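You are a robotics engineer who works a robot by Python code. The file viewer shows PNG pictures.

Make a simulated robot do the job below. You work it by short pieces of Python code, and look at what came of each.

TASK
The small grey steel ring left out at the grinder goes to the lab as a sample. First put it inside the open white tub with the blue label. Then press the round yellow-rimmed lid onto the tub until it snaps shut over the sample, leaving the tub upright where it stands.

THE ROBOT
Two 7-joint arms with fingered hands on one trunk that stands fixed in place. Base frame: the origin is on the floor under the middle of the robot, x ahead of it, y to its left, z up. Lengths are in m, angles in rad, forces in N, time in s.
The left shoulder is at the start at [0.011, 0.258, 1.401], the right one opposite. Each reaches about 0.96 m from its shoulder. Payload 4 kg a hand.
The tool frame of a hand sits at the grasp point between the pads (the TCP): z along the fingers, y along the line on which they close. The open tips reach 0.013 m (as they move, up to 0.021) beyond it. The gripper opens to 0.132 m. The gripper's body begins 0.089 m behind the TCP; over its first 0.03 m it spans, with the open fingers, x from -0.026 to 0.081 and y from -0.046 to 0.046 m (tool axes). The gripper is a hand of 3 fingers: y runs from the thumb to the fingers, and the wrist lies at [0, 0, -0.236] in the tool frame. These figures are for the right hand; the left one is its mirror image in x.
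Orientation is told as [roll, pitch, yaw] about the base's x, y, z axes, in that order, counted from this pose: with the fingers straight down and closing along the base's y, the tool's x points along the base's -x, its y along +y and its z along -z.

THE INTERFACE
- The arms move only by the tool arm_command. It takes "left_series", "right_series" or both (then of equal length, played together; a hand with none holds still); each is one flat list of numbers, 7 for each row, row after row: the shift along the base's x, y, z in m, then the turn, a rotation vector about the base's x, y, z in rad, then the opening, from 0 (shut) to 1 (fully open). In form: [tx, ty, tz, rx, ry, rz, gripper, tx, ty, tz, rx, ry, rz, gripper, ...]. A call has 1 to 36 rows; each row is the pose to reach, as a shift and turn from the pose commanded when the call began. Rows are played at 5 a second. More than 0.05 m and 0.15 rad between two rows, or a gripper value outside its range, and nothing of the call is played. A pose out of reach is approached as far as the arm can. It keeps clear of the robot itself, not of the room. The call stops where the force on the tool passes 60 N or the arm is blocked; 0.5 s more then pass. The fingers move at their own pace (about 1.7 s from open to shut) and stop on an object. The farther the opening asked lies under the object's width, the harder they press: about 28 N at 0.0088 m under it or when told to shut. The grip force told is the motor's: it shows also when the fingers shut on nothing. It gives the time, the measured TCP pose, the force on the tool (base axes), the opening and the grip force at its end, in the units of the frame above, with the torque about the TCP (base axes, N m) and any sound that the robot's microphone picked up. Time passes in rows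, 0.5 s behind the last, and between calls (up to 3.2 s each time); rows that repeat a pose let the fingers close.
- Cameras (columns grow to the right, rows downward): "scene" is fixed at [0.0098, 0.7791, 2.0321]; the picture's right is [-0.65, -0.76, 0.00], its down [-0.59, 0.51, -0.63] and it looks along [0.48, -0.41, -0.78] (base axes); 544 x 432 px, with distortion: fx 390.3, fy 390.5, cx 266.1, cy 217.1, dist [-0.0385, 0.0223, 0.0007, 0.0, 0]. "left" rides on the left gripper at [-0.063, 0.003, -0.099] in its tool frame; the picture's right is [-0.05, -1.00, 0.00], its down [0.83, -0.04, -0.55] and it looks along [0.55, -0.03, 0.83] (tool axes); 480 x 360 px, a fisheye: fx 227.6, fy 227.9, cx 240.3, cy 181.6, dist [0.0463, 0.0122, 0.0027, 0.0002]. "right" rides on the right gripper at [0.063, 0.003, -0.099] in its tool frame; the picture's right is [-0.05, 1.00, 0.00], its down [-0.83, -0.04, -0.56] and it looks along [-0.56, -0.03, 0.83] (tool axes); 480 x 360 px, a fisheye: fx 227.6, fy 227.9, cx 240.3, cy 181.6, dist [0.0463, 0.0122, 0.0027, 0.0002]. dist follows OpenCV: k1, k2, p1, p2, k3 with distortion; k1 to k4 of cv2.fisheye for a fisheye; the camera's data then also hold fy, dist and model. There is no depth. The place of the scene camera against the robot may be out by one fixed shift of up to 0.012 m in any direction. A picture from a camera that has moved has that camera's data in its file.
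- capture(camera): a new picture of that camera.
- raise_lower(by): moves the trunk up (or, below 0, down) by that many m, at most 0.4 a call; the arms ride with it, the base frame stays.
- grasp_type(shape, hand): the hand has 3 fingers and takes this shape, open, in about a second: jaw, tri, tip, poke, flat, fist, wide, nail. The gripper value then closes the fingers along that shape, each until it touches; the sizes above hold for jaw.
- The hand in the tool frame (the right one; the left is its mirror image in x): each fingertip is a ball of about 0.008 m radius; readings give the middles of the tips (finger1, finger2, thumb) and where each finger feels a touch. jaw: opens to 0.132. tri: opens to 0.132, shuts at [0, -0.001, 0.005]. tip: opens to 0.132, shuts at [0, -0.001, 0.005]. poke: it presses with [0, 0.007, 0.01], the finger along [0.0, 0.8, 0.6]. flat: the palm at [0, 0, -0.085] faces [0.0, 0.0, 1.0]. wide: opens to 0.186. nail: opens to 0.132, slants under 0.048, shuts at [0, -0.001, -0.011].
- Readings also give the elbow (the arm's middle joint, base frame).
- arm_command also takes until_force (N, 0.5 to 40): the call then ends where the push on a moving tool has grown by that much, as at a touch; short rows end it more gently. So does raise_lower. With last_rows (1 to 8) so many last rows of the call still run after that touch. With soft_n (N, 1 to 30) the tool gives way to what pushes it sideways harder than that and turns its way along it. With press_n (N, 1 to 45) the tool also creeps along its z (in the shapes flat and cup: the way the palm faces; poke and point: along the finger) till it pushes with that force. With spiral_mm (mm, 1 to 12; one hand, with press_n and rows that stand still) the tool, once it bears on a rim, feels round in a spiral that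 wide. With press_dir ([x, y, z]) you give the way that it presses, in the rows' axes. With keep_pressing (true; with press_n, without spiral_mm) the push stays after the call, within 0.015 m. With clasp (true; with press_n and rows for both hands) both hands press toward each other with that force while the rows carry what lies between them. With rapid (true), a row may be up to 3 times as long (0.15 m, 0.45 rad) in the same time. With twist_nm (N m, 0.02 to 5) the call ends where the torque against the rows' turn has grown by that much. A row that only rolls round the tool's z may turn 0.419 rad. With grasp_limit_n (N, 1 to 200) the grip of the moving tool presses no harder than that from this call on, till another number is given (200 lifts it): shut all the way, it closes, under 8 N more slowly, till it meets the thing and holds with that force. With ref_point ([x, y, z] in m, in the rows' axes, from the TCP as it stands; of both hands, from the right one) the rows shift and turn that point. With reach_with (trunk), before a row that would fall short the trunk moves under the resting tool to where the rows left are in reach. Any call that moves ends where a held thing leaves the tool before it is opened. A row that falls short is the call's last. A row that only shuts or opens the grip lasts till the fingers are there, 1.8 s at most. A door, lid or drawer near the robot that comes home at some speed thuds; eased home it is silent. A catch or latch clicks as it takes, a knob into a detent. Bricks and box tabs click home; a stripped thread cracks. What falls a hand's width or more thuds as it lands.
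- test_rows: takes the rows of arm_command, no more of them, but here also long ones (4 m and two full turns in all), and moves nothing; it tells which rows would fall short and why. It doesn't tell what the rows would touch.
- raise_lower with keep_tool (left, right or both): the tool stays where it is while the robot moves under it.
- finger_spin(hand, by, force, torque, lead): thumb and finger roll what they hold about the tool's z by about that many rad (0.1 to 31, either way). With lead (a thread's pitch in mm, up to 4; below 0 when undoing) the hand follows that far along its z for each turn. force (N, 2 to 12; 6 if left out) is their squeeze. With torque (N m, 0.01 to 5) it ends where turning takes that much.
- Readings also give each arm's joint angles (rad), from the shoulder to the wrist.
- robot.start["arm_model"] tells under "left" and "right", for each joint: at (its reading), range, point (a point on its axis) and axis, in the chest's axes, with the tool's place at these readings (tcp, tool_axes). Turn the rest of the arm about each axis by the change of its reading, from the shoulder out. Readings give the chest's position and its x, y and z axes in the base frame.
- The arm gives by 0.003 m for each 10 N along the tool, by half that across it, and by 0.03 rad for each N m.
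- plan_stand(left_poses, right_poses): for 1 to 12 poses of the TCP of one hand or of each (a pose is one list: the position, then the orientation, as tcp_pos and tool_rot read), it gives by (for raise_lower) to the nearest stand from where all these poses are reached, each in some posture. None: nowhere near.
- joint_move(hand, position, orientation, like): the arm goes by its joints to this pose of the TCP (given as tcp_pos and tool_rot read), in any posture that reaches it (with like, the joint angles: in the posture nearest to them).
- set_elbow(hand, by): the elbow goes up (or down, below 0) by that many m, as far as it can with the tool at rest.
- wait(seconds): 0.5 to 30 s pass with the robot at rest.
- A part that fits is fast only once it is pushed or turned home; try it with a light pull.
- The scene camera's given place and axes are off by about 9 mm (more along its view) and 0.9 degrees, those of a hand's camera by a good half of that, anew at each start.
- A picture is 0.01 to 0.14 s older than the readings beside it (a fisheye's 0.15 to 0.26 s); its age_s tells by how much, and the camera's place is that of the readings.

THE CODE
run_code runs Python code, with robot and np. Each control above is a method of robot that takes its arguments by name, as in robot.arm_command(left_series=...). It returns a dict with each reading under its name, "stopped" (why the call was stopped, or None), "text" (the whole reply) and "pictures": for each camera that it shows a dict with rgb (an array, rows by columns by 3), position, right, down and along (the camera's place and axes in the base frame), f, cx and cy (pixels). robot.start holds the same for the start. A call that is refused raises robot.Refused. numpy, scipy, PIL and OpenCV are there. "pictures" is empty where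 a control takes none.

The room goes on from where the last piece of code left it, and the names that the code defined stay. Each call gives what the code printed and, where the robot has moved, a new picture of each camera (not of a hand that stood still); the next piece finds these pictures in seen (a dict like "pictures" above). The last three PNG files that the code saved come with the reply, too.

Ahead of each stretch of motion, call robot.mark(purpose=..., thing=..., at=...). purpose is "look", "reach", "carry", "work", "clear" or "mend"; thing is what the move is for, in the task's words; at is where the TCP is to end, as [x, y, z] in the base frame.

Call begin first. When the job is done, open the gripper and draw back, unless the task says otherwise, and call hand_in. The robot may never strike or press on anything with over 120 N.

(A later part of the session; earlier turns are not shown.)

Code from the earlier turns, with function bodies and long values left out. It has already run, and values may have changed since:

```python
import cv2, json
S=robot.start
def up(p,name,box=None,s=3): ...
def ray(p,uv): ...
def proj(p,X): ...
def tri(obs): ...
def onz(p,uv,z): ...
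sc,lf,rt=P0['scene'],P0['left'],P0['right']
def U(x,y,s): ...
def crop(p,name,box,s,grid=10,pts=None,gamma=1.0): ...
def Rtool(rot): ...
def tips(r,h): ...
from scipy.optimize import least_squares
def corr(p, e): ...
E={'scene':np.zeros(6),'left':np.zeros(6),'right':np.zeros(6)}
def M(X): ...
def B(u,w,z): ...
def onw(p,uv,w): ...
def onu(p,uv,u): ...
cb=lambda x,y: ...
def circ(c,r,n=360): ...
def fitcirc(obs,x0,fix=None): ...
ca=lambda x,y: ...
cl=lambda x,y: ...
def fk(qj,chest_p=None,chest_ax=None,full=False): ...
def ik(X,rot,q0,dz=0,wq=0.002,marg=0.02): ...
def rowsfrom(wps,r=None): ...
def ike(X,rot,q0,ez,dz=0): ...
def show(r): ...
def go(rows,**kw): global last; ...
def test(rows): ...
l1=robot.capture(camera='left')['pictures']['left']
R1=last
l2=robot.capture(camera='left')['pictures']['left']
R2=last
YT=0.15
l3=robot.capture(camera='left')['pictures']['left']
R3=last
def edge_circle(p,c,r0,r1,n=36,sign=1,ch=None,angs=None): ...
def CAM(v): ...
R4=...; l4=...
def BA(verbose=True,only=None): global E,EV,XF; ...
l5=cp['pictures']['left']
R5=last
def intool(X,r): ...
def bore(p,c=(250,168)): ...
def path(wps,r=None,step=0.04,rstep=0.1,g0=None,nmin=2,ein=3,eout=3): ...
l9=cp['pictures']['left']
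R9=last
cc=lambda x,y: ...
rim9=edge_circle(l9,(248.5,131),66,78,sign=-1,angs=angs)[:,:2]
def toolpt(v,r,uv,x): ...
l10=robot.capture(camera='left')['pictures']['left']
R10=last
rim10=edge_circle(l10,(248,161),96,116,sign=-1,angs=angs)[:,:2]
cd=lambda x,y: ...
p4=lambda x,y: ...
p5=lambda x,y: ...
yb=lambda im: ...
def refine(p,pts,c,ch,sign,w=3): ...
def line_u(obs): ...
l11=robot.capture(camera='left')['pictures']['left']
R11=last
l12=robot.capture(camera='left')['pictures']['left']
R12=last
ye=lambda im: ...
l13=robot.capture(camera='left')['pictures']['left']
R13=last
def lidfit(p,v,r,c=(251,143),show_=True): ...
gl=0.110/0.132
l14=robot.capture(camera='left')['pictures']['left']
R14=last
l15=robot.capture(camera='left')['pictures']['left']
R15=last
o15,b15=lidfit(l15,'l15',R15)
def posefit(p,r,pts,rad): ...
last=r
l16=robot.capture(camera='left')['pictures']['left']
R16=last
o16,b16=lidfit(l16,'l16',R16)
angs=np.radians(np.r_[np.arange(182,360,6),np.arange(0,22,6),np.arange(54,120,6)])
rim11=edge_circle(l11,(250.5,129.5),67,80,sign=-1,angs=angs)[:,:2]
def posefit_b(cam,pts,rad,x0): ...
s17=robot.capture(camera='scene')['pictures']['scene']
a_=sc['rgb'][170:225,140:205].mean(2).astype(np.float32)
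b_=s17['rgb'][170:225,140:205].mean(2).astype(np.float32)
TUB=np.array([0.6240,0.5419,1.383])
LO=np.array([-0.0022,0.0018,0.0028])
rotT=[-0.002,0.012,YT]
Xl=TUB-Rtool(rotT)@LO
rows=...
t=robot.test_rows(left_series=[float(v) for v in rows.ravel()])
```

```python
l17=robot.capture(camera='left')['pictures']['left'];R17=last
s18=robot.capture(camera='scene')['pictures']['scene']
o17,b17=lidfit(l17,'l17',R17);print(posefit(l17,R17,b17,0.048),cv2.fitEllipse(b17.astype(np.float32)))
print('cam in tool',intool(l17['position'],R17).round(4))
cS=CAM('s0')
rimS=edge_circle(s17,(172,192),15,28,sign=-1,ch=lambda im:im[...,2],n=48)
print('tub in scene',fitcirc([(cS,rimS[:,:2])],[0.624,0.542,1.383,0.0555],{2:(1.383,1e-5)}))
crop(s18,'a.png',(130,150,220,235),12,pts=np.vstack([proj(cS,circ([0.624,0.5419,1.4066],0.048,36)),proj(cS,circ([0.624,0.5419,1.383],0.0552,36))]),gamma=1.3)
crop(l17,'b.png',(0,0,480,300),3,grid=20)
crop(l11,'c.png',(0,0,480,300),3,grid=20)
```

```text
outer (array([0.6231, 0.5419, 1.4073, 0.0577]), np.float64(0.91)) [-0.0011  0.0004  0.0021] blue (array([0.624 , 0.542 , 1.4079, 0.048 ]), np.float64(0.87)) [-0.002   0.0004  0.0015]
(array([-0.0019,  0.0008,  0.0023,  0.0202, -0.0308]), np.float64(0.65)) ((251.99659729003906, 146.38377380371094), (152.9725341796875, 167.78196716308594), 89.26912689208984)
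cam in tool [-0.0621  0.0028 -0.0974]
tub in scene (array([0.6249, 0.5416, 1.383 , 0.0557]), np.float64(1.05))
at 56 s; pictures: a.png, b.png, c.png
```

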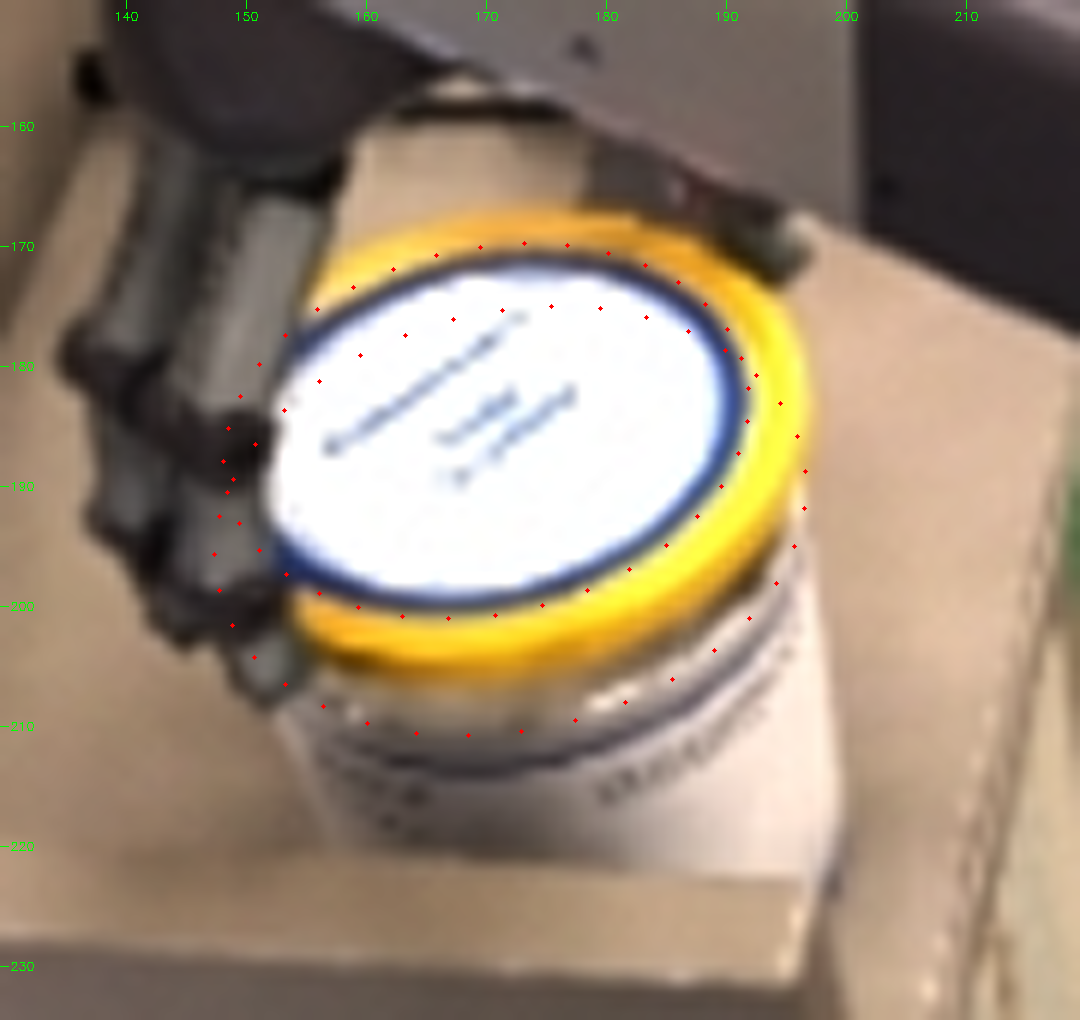

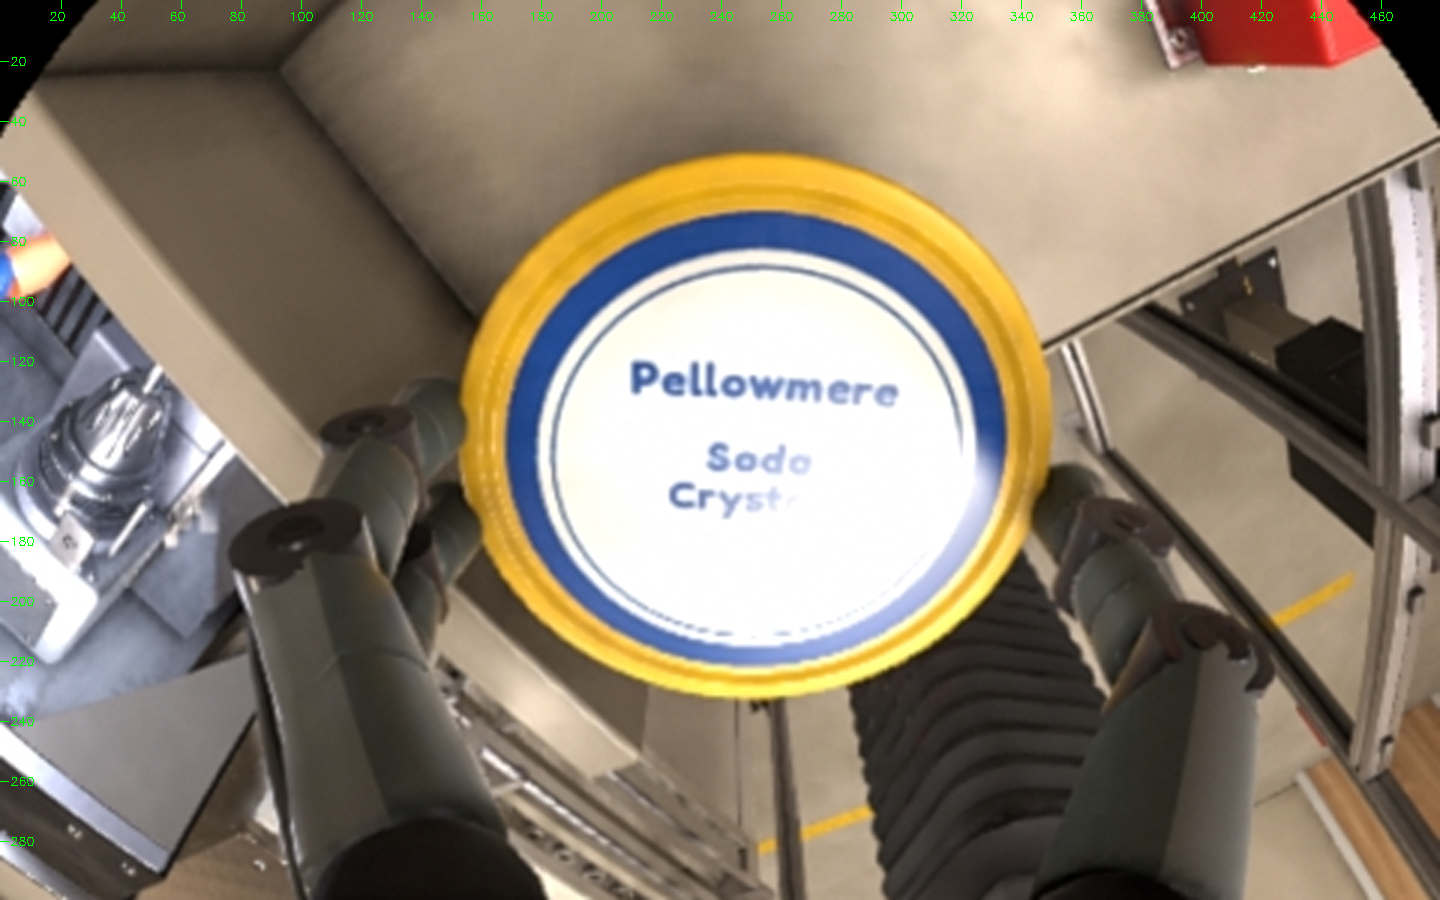

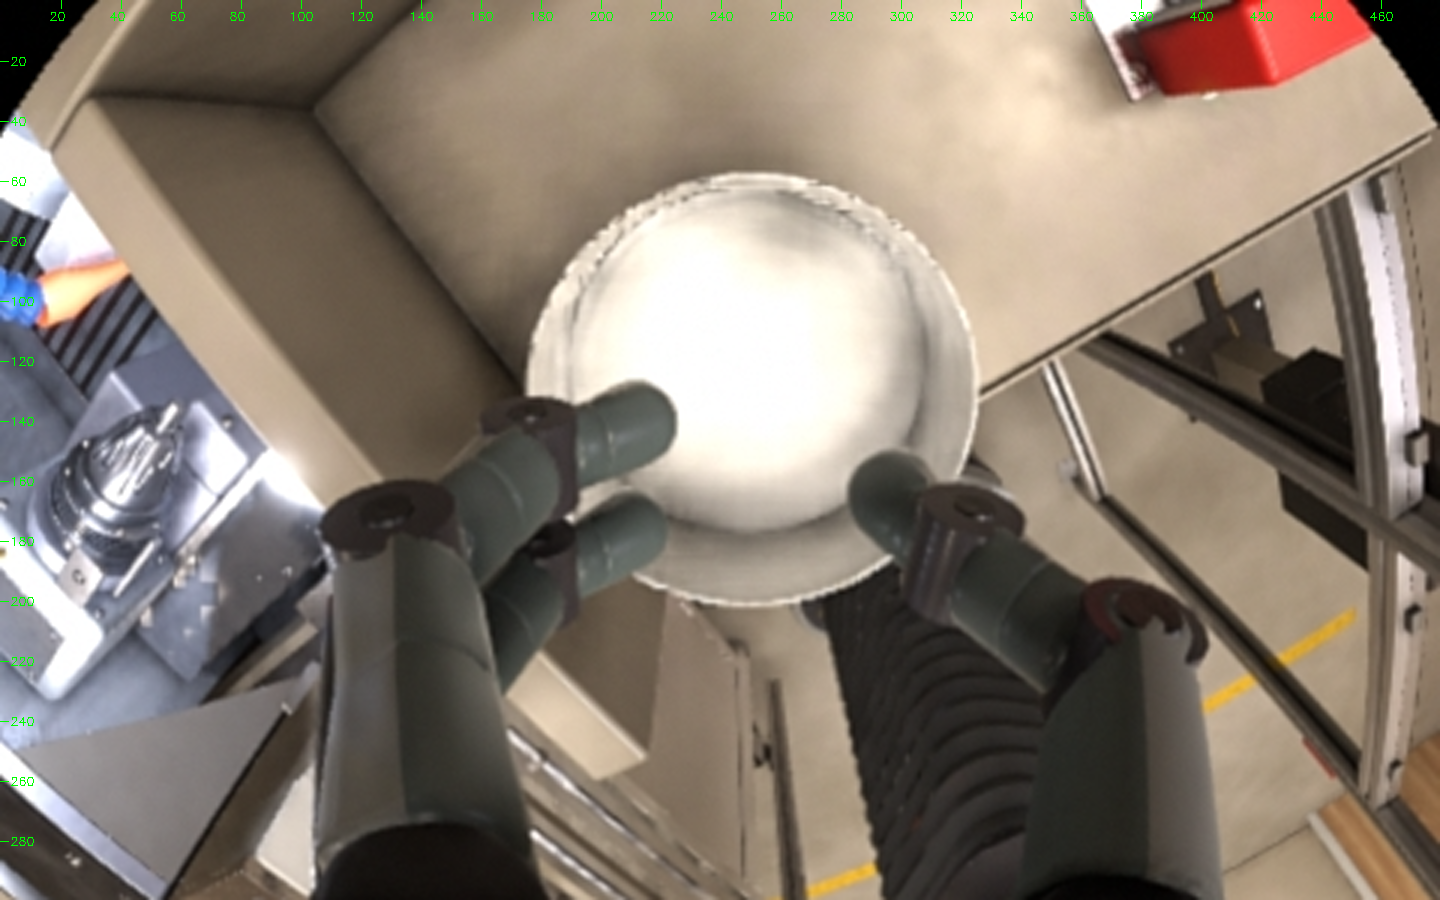

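```python
def multi(p,r,c=(251.5,146)):
    cam=corr(p,E['left']);Rt=Rtool(r['left_tool_rot']);P=np.array(r['left_tcp_pos'])
    rch=lambda im:im[...,0]
    angs=np.radians(np.arange(0,360,4))
    b=edge_circle(p,c,69,90,sign=1,ch=lambda im:(im[...,0]+im[...,1])/2-im[...,2],angs=angs)
    keep=b[:,2]>0.6*np.median(b[:,2]);b=b[keep][:,:2]
    for _ in range(2):
        e=cv2.fitEllipse(b.astype(np.float32));th=np.radians(e[2]);Rm=np.array([[np.cos(th),np.sin(th)],[-np.sin(th),np.cos(th)]])
        q_=(b-e[0])@Rm.T/(np.array(e[1])/2);res=(np.linalg.norm(q_,axis=1)-1)*80;b=b[np.abs(res)<max(0.6,2*np.std(res))]
    return b
for nm,p,r in [('table',l13,R13),('lifted',l15,R15),('l16',l16,R16),('now',l17,R17)]:
    b=multi(p,r);print(nm,len(b),posefit(p,r,b,0.048),np.round(cv2.fitEllipse(b.astype(np.float32))[0],2),np.round(cv2.fitEllipse(b.astype(np.float32))[1],2))
b17=multi(l17,R17)
print(posefit_b(corr(l17,E['left']),b17,0.048,[0.624,0.542,1.407])[:2])
crop(l17,'a.png',(120,40,380,250),5,grid=20,pts=b17);crop(l16,'b.png',(120,40,380,250),5,grid=20)
```

```text
table 90 (array([-0.0011,  0.0016,  0.0007, -0.0012, -0.0013]), np.float64(0.09)) [250.85 146.49] [150.23 167.01]
lifted 90 (array([-0.0019,  0.0033,  0.0021, -0.0141,  0.0052]), np.float64(0.09)) [250.85 144.87] [149.34 166.69]
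l16 90 (array([-0.003 ,  0.0024,  0.0032, -0.0134,  0.0039]), np.float64(0.09)) [250.84 144.94] [149.33 166.78]
now 80 (array([-0.002 ,  0.0006,  0.0029,  0.0151,  0.0031]), np.float64(0.1)) [251.52 145.87] [152.04 167.41]
(array([0.6239, 0.5421, 1.4064, 0.0318, 0.0049]), np.float64(0.1))
at 56 s; pictures: a.png, b.png
```

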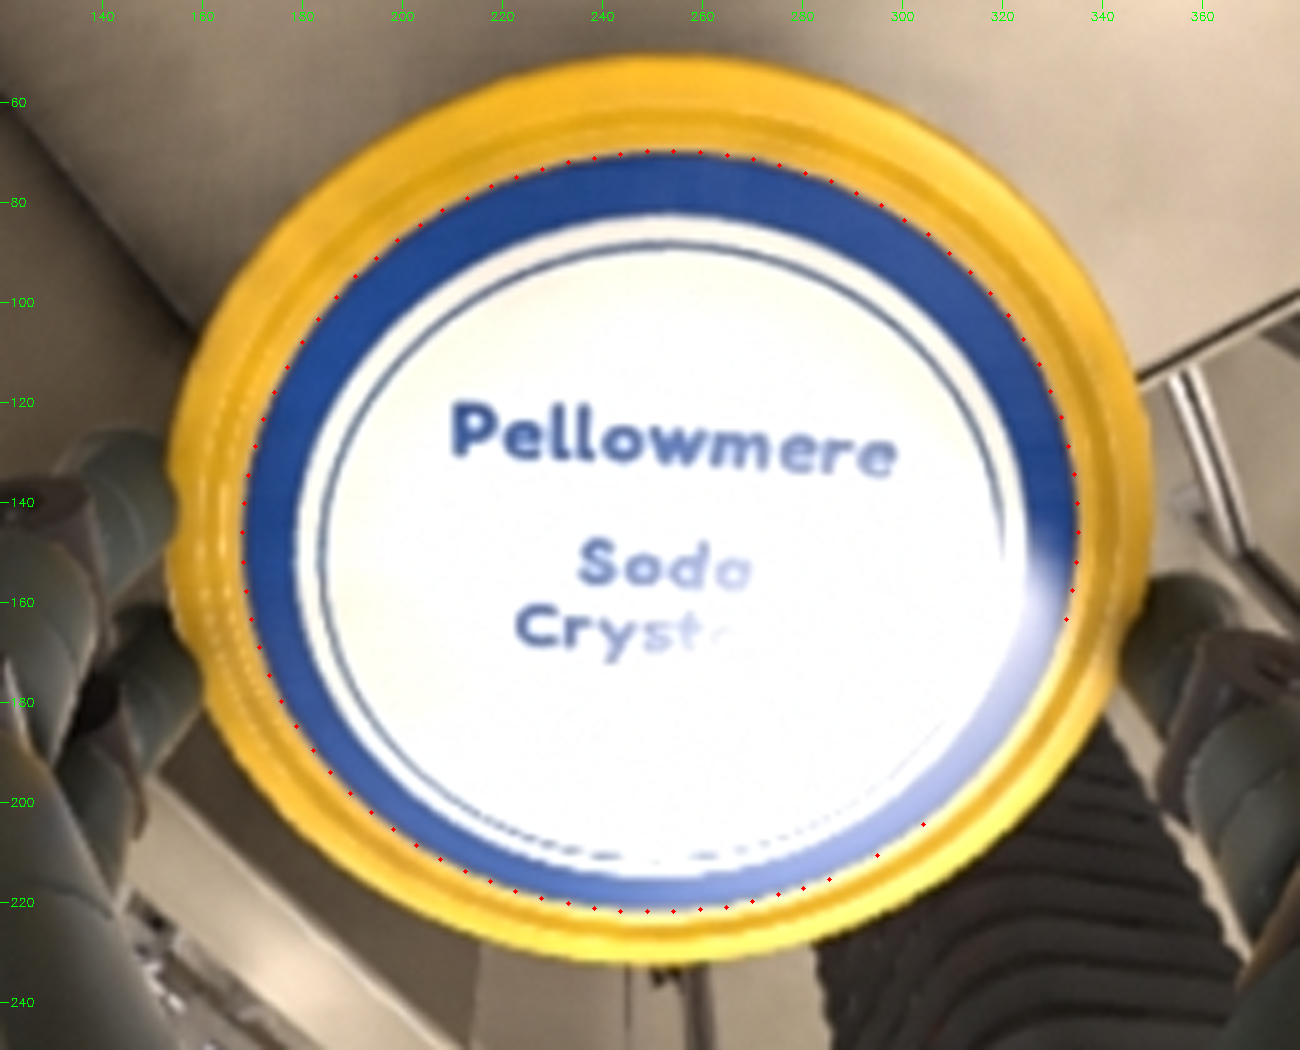

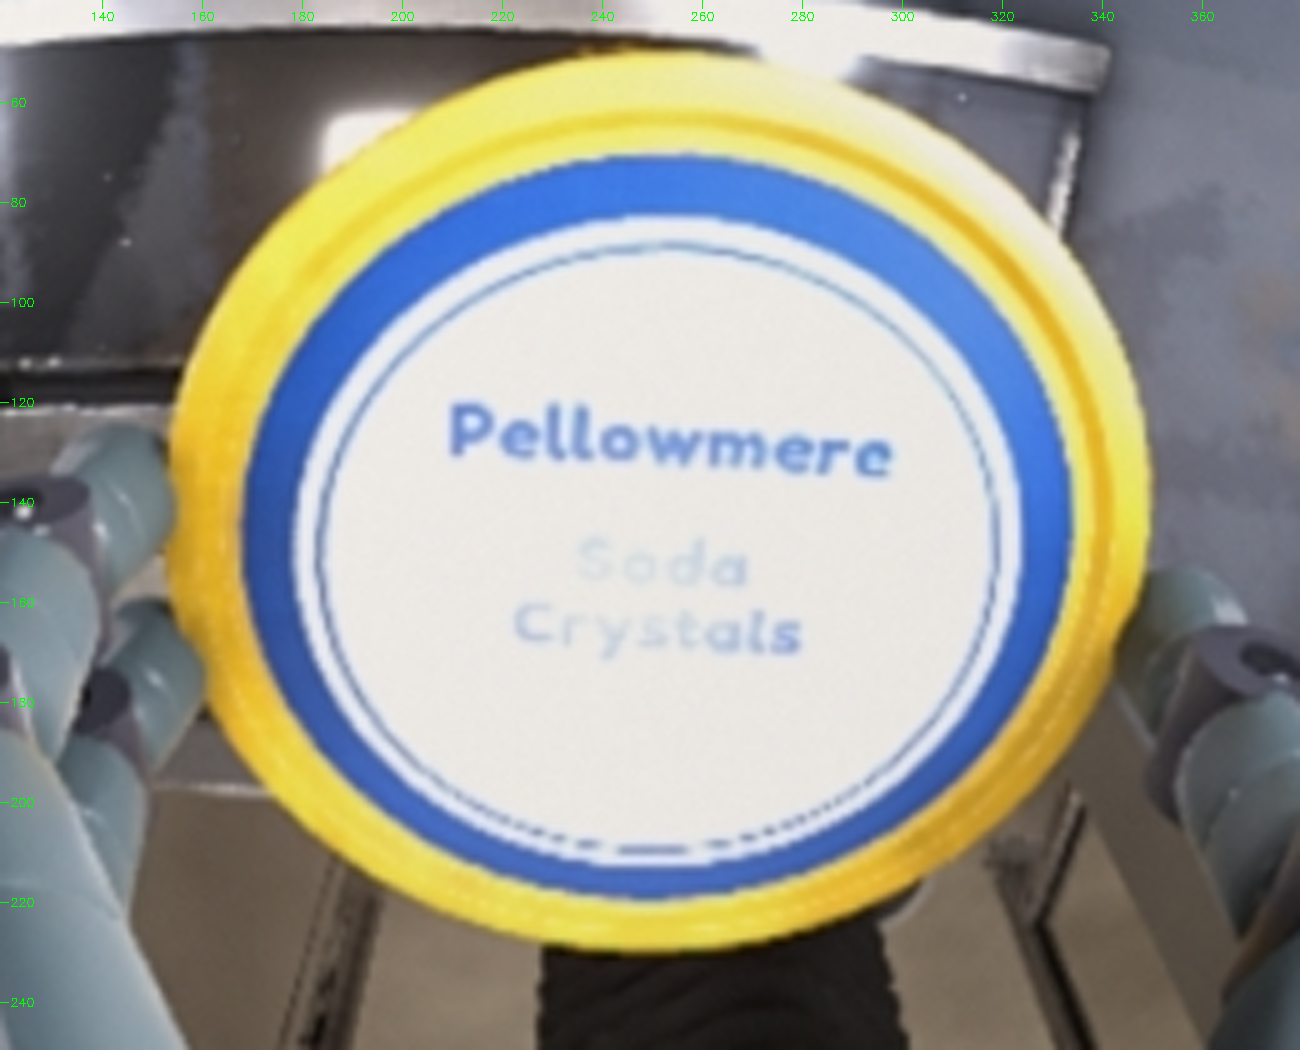

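```python
angs=np.radians(np.r_[np.arange(-135,125,8)])
cen=proj(cS,[0.624,0.542,1.4064])[0]
pred=proj(cS,circ([0.624,0.542,1.4064],0.048,60))
sel=[uv for uv in pred if uv[0]>156]
bS=np.array(refine(s18,sel,cen,lambda im:im[...,0],1,w=1.3))
def fit_tilted(cam,pts,rad,z,n):
    rays=[ray(cam,uv) for uv in pts];O=rays[0][0];D=np.array([d for _,d in rays]);n=np.array(n)/np.linalg.norm(n)
    def f(x):
        C=np.r_[x[:2],z];t=((C-O)@n)/(D@n);X=O+D*t[:,None]
        return (np.linalg.norm(X-C,axis=1)-x[2])*400
    o=least_squares(f,[0.624,0.542,rad],x_scale=0.01,loss='soft_l1',f_scale=0.3);return o.x.round(4),np.std(o.fun).round(2)
print('lid in scene',fit_tilted(cS,bS,0.048,1.4064,[0.032,0.005,1]))
predT=proj(cS,circ([0.624,0.542,1.383],0.0555,60))
rT=np.array(refine(s17,predT,predT.mean(0),lambda im:im[...,2],-1,w=2))
print('tub in scene',fit_tilted(cS,rT,0.0555,1.383,[0,0,1]))
r18=robot.capture(camera='right')['pictures']['right'];cR=corr(r18,E['right'])
crop(r18,'a.png',(410,145,480,230),12,gamma=1.6,pts=np.vstack([proj(cR,circ([0.624,0.542,1.4064],0.0577,36)),proj(cR,circ([0.624,0.542,1.383],0.0552,36))]))
```

```text
lid in scene (array([0.6236, 0.542 , 0.048 ]), np.float64(0.1))
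tub in scene (array([0.6248, 0.5415, 0.0558]), np.float64(0.25))
at 56 s; pictures: a.png
```

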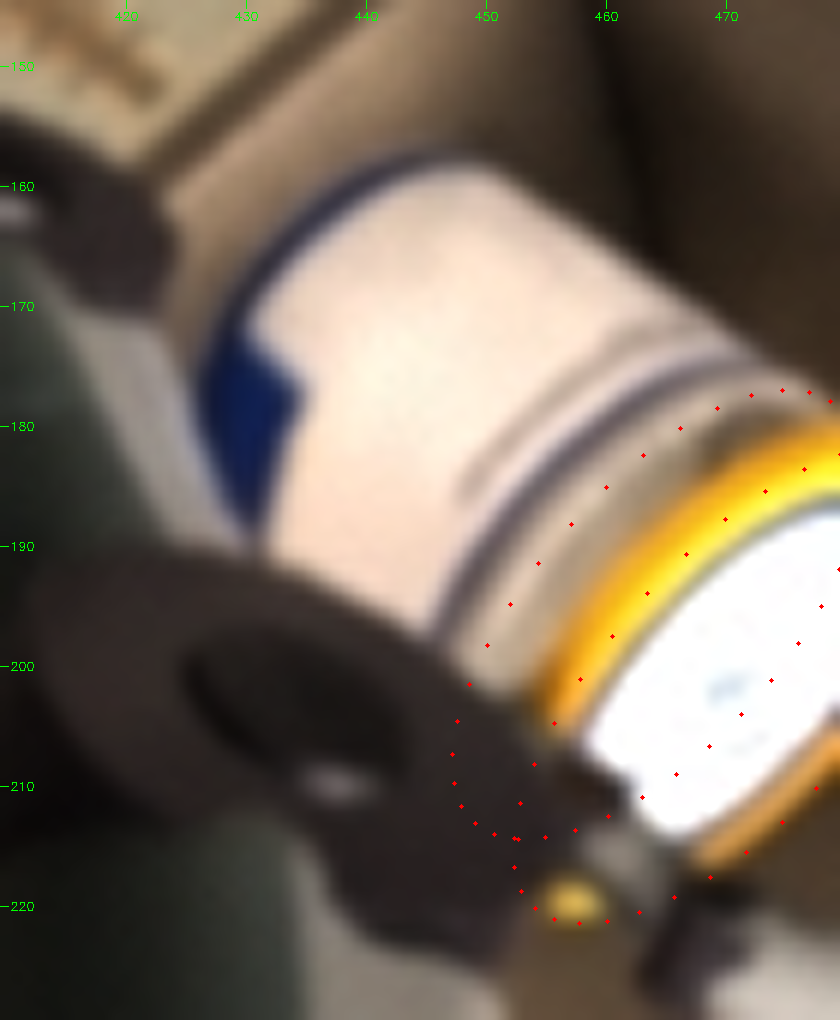

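```python
zs=[1.406,1.402,1.399,1.396,1.393,1.390,1.387]
rows=[np.r_[np.array([0.0005,-0.0005])*min(1,(i+1)/2),z-1.4094,np.array([0.004,-0.030,0])*min(1,(i+1)/2),gl] for i,z in enumerate(zs)]
robot.mark(purpose='carry',thing='round yellow-rimmed lid',at=[0.6226,0.5408,1.392])
r=go(rows,until_force=4)
l19=robot.capture(camera='left')['pictures']['left'];R19=last
s19=robot.capture(camera='scene')['pictures']['scene']
b19=multi(l19,R19);print(posefit(l19,R19,b19,0.048),posefit_b(corr(l19,E['left']),b19,0.048,[0.624,0.542,1.39])[:2])
crop(s19,'a.png',(130,150,220,235),12,gamma=1.3)
r19=robot.capture(camera='right')['pictures']['right'];crop(r19,'b.png',(410,145,480,230),12,gamma=1.6)
```

```text
stopped: None
  t 57.7
  left_tcp_pos [0.6215, 0.5391, 1.3885]
  left_tool_rot [-0.002, -0.011, 0.146]
  left_force [1.8, 1.0, 1.1]
  left_wrist_torque [0.06, 0.0, 0.03]
  left_gripper_width 0.1113
  left_grip_force 6.0
  left_fingertips [[-0.0126, 0.0646, 0.0053], [0.0132, 0.064, 0.006], [0.0004, -0.064, 0.0037]]
  left_joint angles [-0.934, 2.491, 0.394, 0.583, -0.695, 1.62, -1.768]
  left_elbow [0.2511, 0.4544, 1.5782]
  chest position [-0.0259, 0.0031, 1.4356]
  right_tcp_pos [0.415, 0.0261, 1.595]
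  machine frame [0.0583 0.8207 1.3885]
  + left_touch [[-0.0115, 0.0586, 0.0051], [0.0098, 0.0577, 0.0064], [-0.0012, -0.0571, 0.0027]]
  + left joints allow a turn about the tool's z of [1.222, -4.712]
(array([-0.0021,  0.0021,  0.0034,  0.0167,  0.0038]), np.float64(0.1)) (array([ 6.2330e-01,  5.4150e-01,  1.3851e+00,  5.9000e-03, -9.0000e-04]), np.float64(0.1))
at 58 s; pictures: scene, left, a.png, b.png
```

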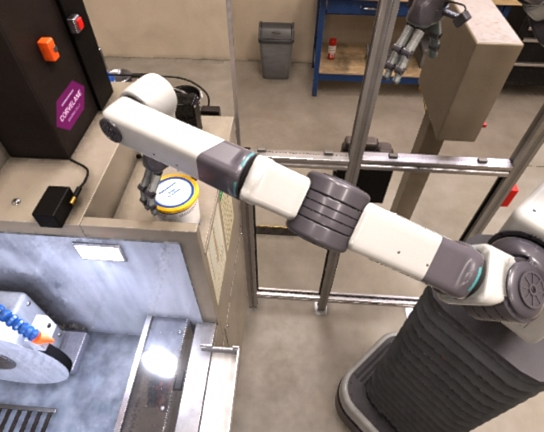

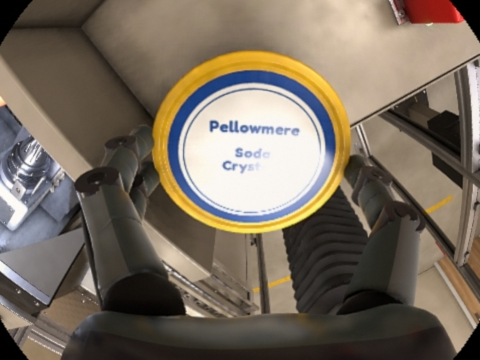

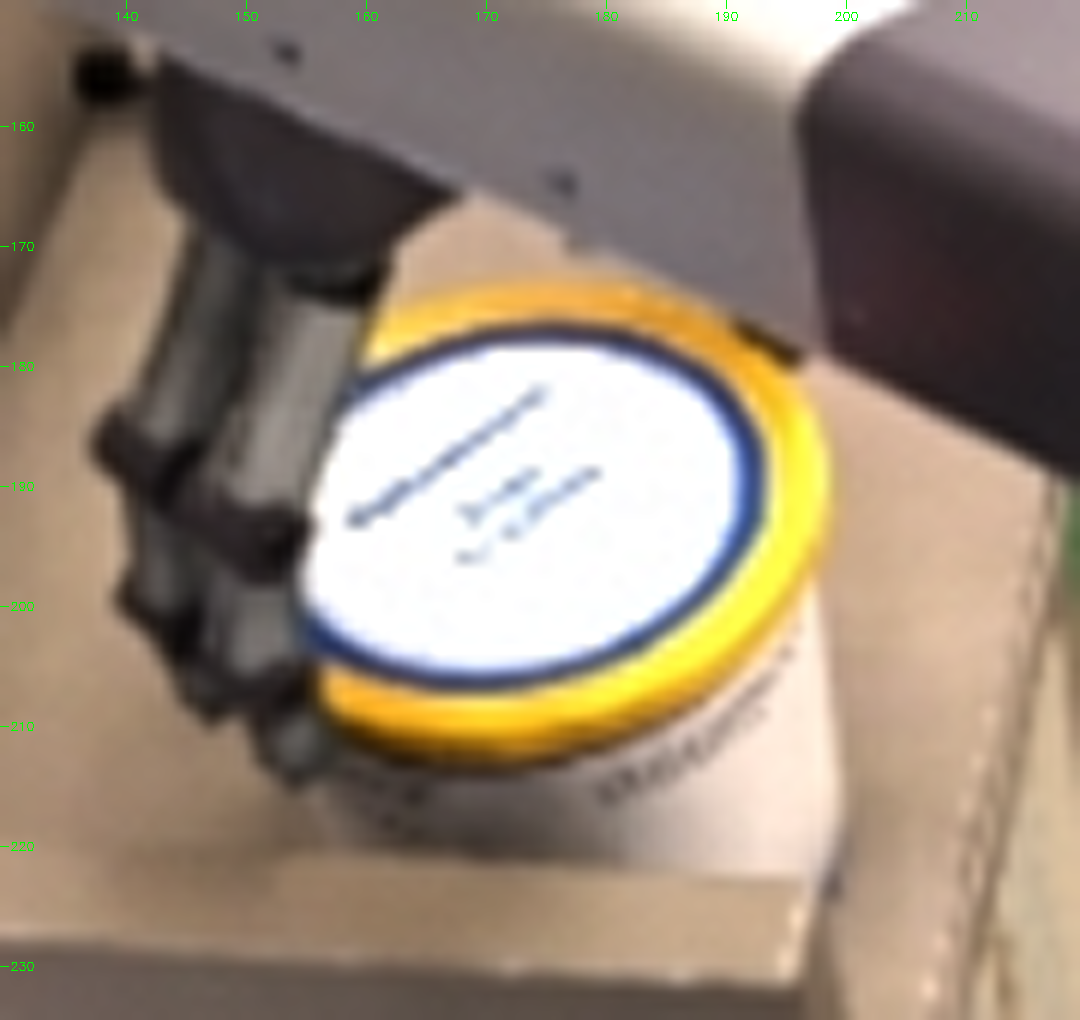

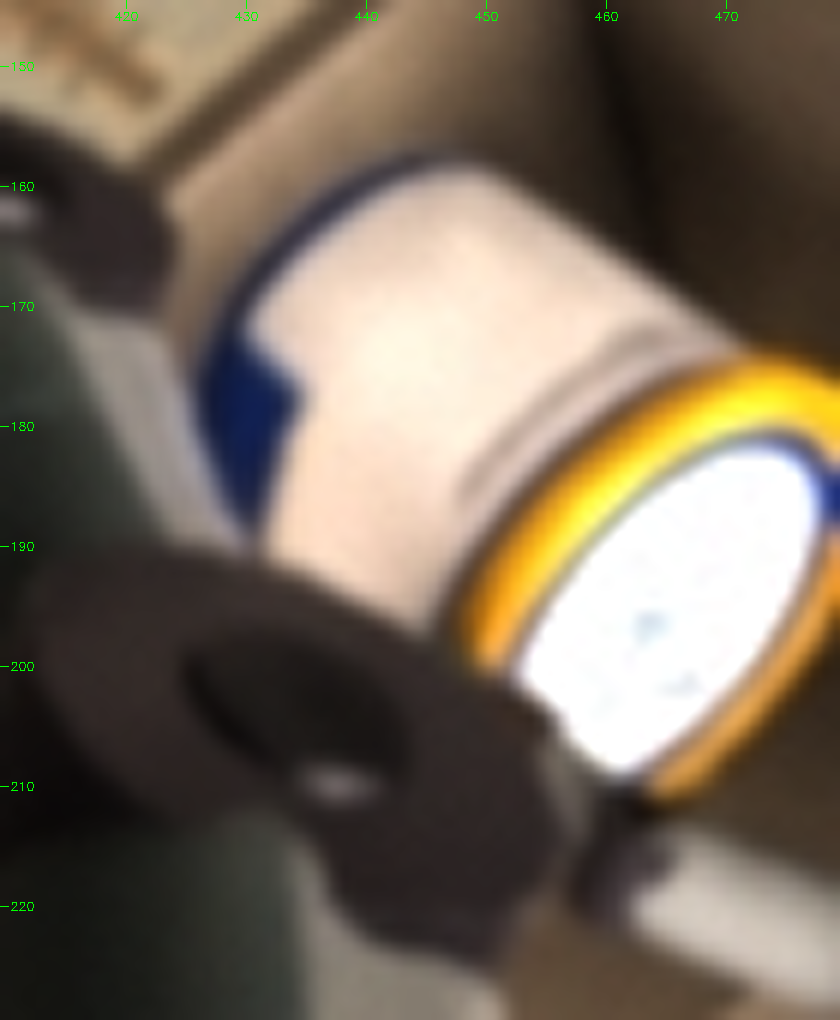

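```python
p_=np.array(last['left_tcp_pos'])
go_=0.124/0.132
d=np.array([0.6238,0.5415])-p_[:2]
rows=[np.r_[0,0,0,0,0,0,go_],np.r_[0,0,0.002,0,0,0,go_],np.r_[0,0,0.010,0,0,0,go_],np.r_[0,0,0.019,0,-0.003,0,go_],np.r_[0,0,0.023,0,-0.006,0,0.85]]
for i,gg in enumerate((0.7,0.55,0.4,0.27,0.14,0.0)):
    rows.append(np.r_[d*(i+1)/6,0.023-0.0008*i,0,-0.006,0,gg])
t=robot.test_rows(left_series=[float(v) for v in np.ravel(rows)]);print(t['text'])
if 'every row is in reach' in t['text']:
    robot.mark(purpose='reach',thing='round yellow-rimmed lid',at=[0.6238,0.5415,1.40])
    r=go(rows)
    l20=robot.capture(camera='left')['pictures']['left'];R20=last
    s20=robot.capture(camera='scene')['pictures']['scene']
    crop(s20,'a.png',(130,150,220,235),12,gamma=1.3);crop(l20,'b.png',(120,30,380,250),5,grid=20,pts=proj(corr(l20,E['left']),circ([0.624,0.5419,1.3855],0.048,36)))
```

```text
every row is in reach
left fingertips at the last pose, as now bent (base frame): [[0.627, 0.608, 1.401], [0.603, 0.604, 1.4], [0.634, 0.479, 1.402]]
stopped: None
  t 65.3
  left_tcp_pos [0.6234, 0.5426, 1.4059]
  left_tool_rot [-0.001, -0.018, 0.147]
  left_force [-0.1, -0.3, 0.3]
  left_wrist_torque [-0.02, 0.0, 0.0]
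  left_gripper_width 0.0
  left_grip_force 27.6
  left_fingertips [[-0.0122, 0.0037, 0.0039], [0.0115, 0.0033, 0.0042], [-0.0004, -0.0032, 0.0018]]
  left_joint angles [-0.942, 2.515, 0.389, 0.511, -0.677, 1.663, -1.794]
  left_elbow [0.2542, 0.4457, 1.5823]
  chest position [-0.026, 0.0031, 1.4355]
  right_tcp_pos [0.4149, 0.0263, 1.595]
  machine frame [0.0571 0.8245 1.4059]
  + left joints allow a turn about the tool's z of [1.222, -4.712]
at 65 s; pictures: scene, left, a.png, b.png
```

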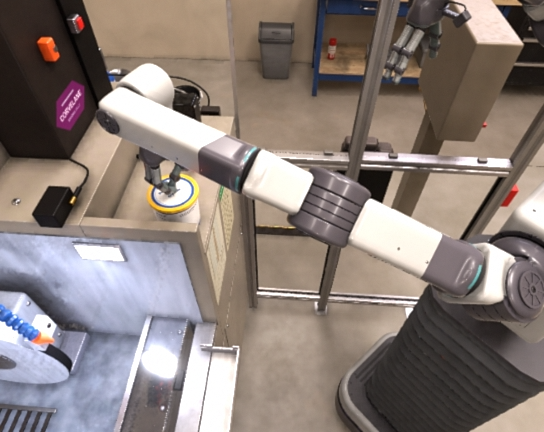

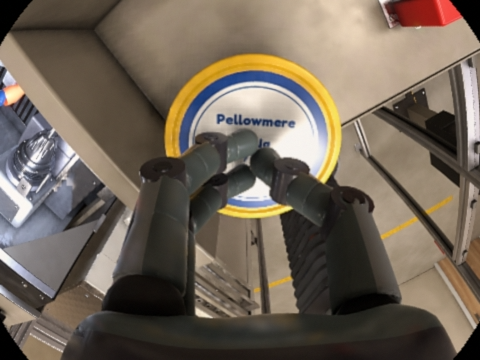

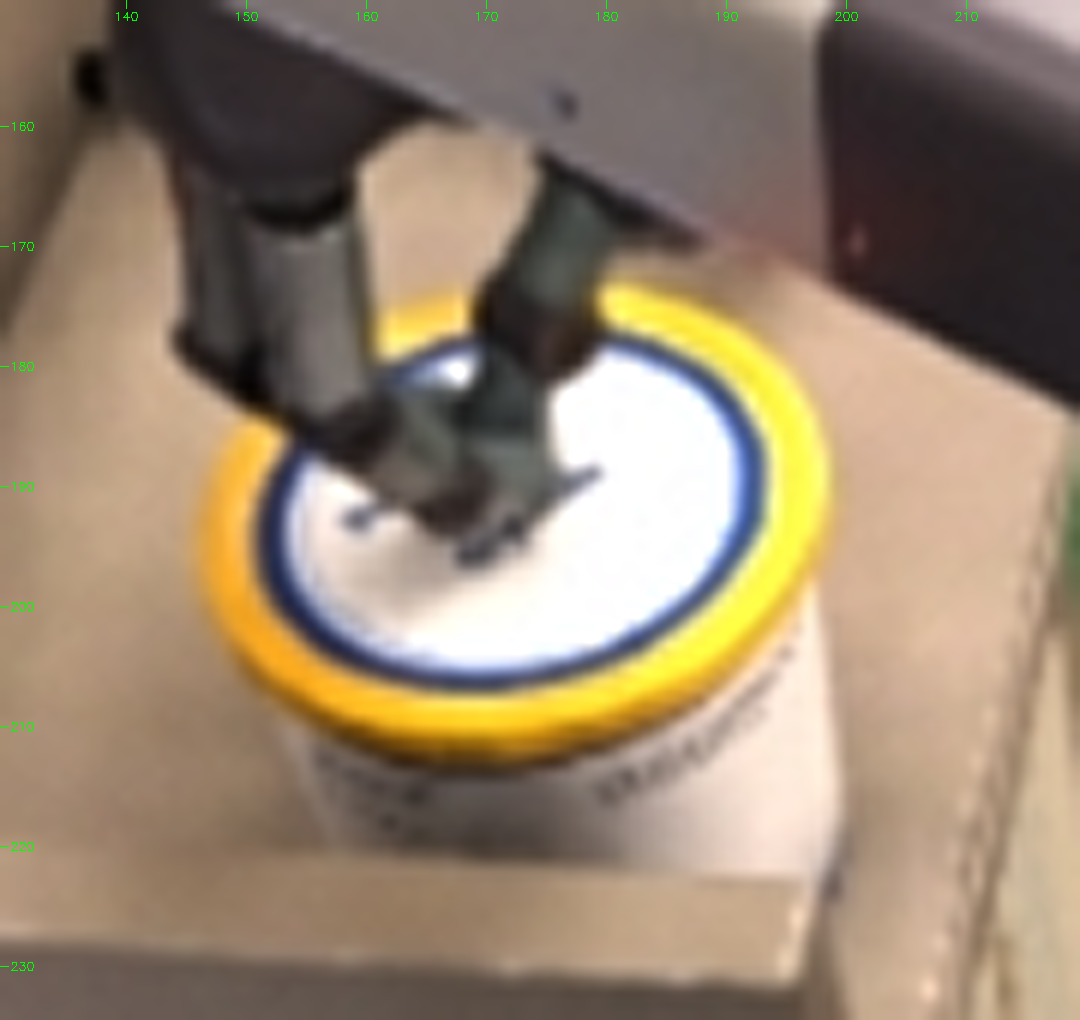

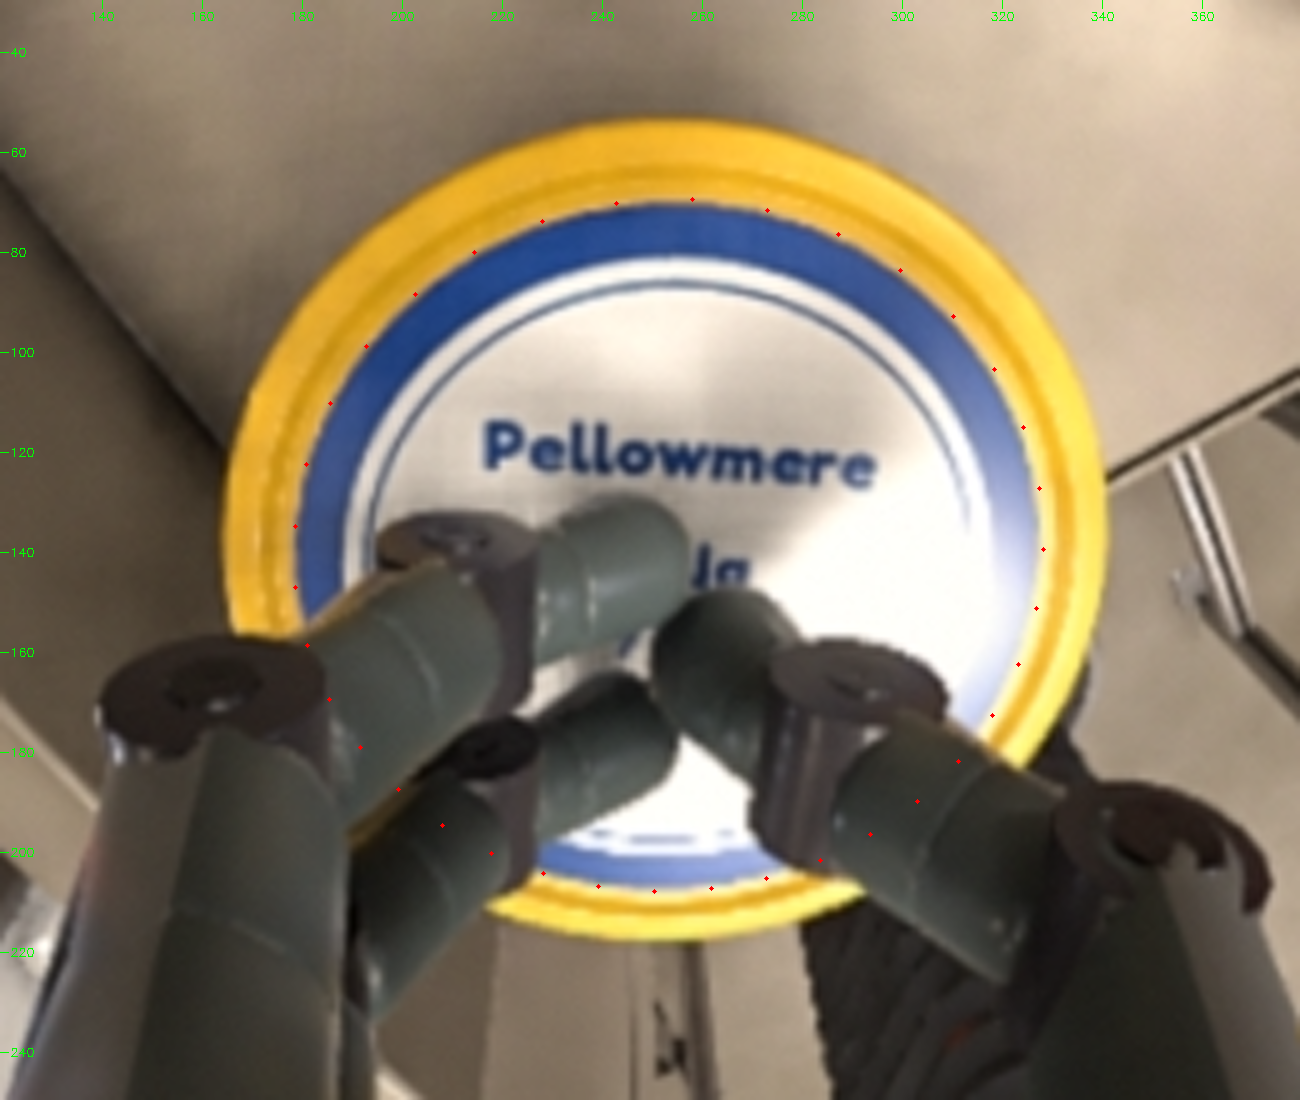

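```python
zs=[-0.004,-0.008]+list(np.arange(-0.010,-0.029,-0.002))
rows=[np.r_[0.0005*min(1,(i+1)/2),-0.003*min(1,(i+1)/2),z,0,0,0,0] for i,z in enumerate(zs)]
robot.mark(purpose='work',thing='round yellow-rimmed lid',at=[0.624,0.5396,1.395])
r=go(rows,until_force=25)
s21=robot.capture(camera='scene')['pictures']['scene']
crop(s21,'a.png',(130,150,220,235),12,gamma=1.3)
```

```text
stopped: stopped in row 11 (left hand): the force on the tool changed by as much as was asked; the commanded pose now lies on the row's line, as far along as the tool got
  t 68.0
  left_tcp_pos [0.6259, 0.5409, 1.3985]
  left_tool_rot [-0.002, -0.024, 0.15]
  left_force [0.5, 1.7, 3.6]
  left_wrist_torque [-0.04, 0.04, -0.01]
  left_gripper_width 0.0
  left_grip_force 28.1
  left_fingertips [[-0.0125, 0.002, 0.0027], [0.0124, 0.0001, 0.0035], [0.0001, 0.0008, 0.001]]
  left_joint angles [-0.935, 2.506, 0.386, 0.548, -0.679, 1.632, -1.778]
  left_elbow [0.2532, 0.4483, 1.577]
  chest position [-0.0264, 0.0031, 1.4354]
  right_tcp_pos [0.4151, 0.0265, 1.595]
  machine frame [0.0601 0.8251 1.3985]
  + left joints allow a turn about the tool's z of [1.222, -4.712]
  + heard snap
  + stopped in row 11 (left hand) the force on the tool changed by as much as was asked; the commanded pose now lies on the row's line, as far along as the tool got
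at 68 s; pictures: scene, left, a.png
```

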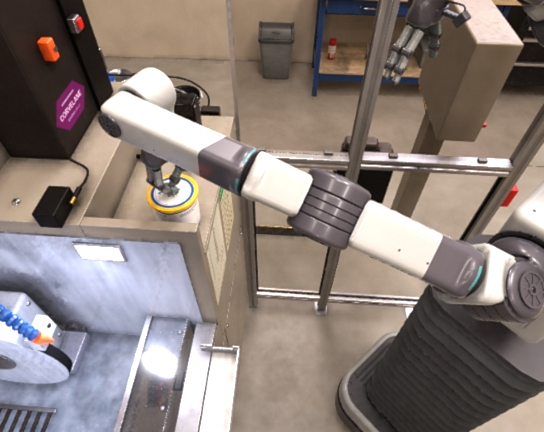

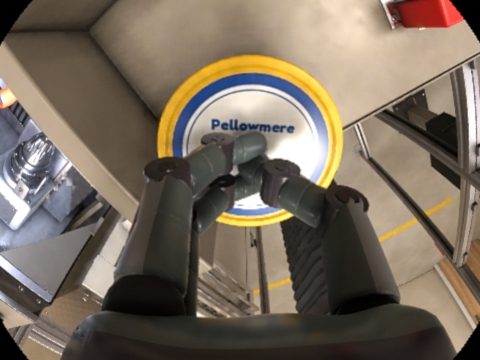

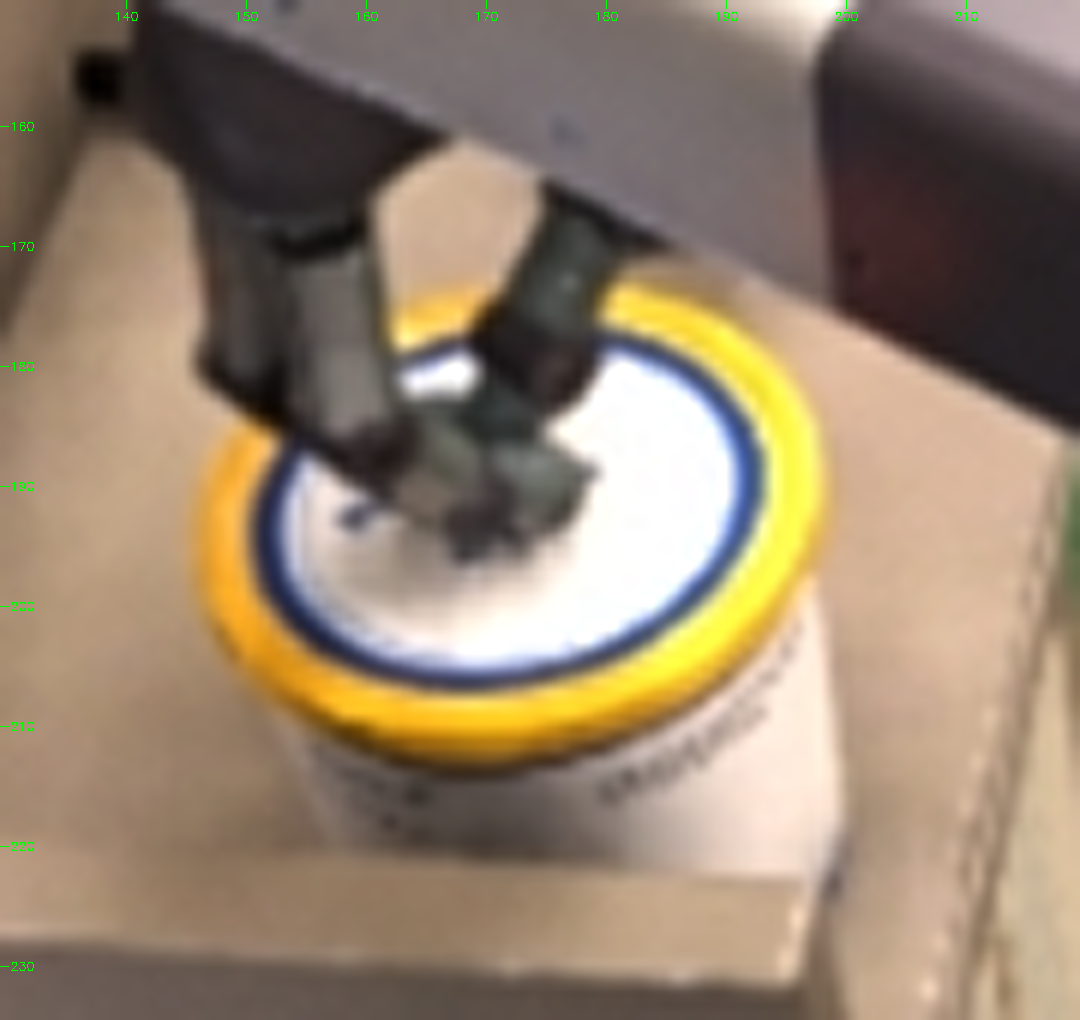

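```python
p_=np.array(last['left_tcp_pos'])
Xe=np.array([0.44,0.46,1.50])
rows=path([(p_+[-0.004,-0.002,0.02],[0,-0.03,YT],0.0),(np.array([0.56,0.512,1.46]),[0,-0.03,0.1],0.3),(Xe,[0,0,0.03],1.0)],step=0.025,ein=3,eout=3)
t=robot.test_rows(left_series=[float(v) for v in np.ravel(rows)]);print(len(rows),t['text'])
if 'every row is in reach' in t['text']:
    robot.mark(purpose='clear',thing='round yellow-rimmed lid',at=[float(v) for v in Xe])
    r=go(rows)
    s22=robot.capture(camera='scene')['pictures']['scene']
    r22=robot.capture(camera='right')['pictures']['right']
    pred=proj(cS,circ([0.624,0.542,1.385],0.048,60))
    bS=np.array(refine(s22,pred,pred.mean(0),lambda im:im[...,0],1,w=1.3))
    print('lid in scene',fit_tilted(cS,bS,0.048,1.385,[0,0,1]),posefit_b(cS,bS,0.048,[0.624,0.542,1.385])[:2])
    crop(s22,'a.png',(130,150,220,235),12,gamma=1.3);crop(r22,'b.png',(410,145,480,230),12,gamma=1.6);up(s22,'c.png',s=2.5)
```

```text
12 every row is in reach
left fingertips at the last pose, as now bent (base frame): [[0.451, 0.461, 1.495], [0.427, 0.458, 1.495], [0.439, 0.46, 1.497]]
stopped: None
  t 71.0
  left_tcp_pos [0.4374, 0.4579, 1.4975]
  left_tool_rot [0.001, 0.0, 0.035]
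  left_force [-0.1, 0.2, 0.5]
  left_wrist_torque [0.01, -0.01, -0.01]
  left_gripper_width 0.088
  left_grip_force 0.2
  left_fingertips [[-0.012, 0.052, 0.0067], [0.012, 0.0518, 0.0064], [0.0005, -0.054, 0.0046]]
  left_joint angles [-0.147, 2.264, 0.281, 1.407, -0.901, 1.742, -1.489]
  left_elbow [0.077, 0.5127, 1.6563]
  chest position [-0.0259, 0.0018, 1.4368]
  right_tcp_pos [0.4151, 0.0264, 1.5949]
  machine frame [-0.0145  0.6331  1.4975]
  + left joints allow a turn about the tool's z of [1.571, -4.712]
lid in scene (array([0.6248, 0.5415, 0.0477]), np.float64(0.1)) (array([ 0.6303,  0.5394,  1.3791, -0.0039,  0.0029]), np.float64(0.06))
at 71 s; pictures: scene, left, a.png, b.png, c.png
```

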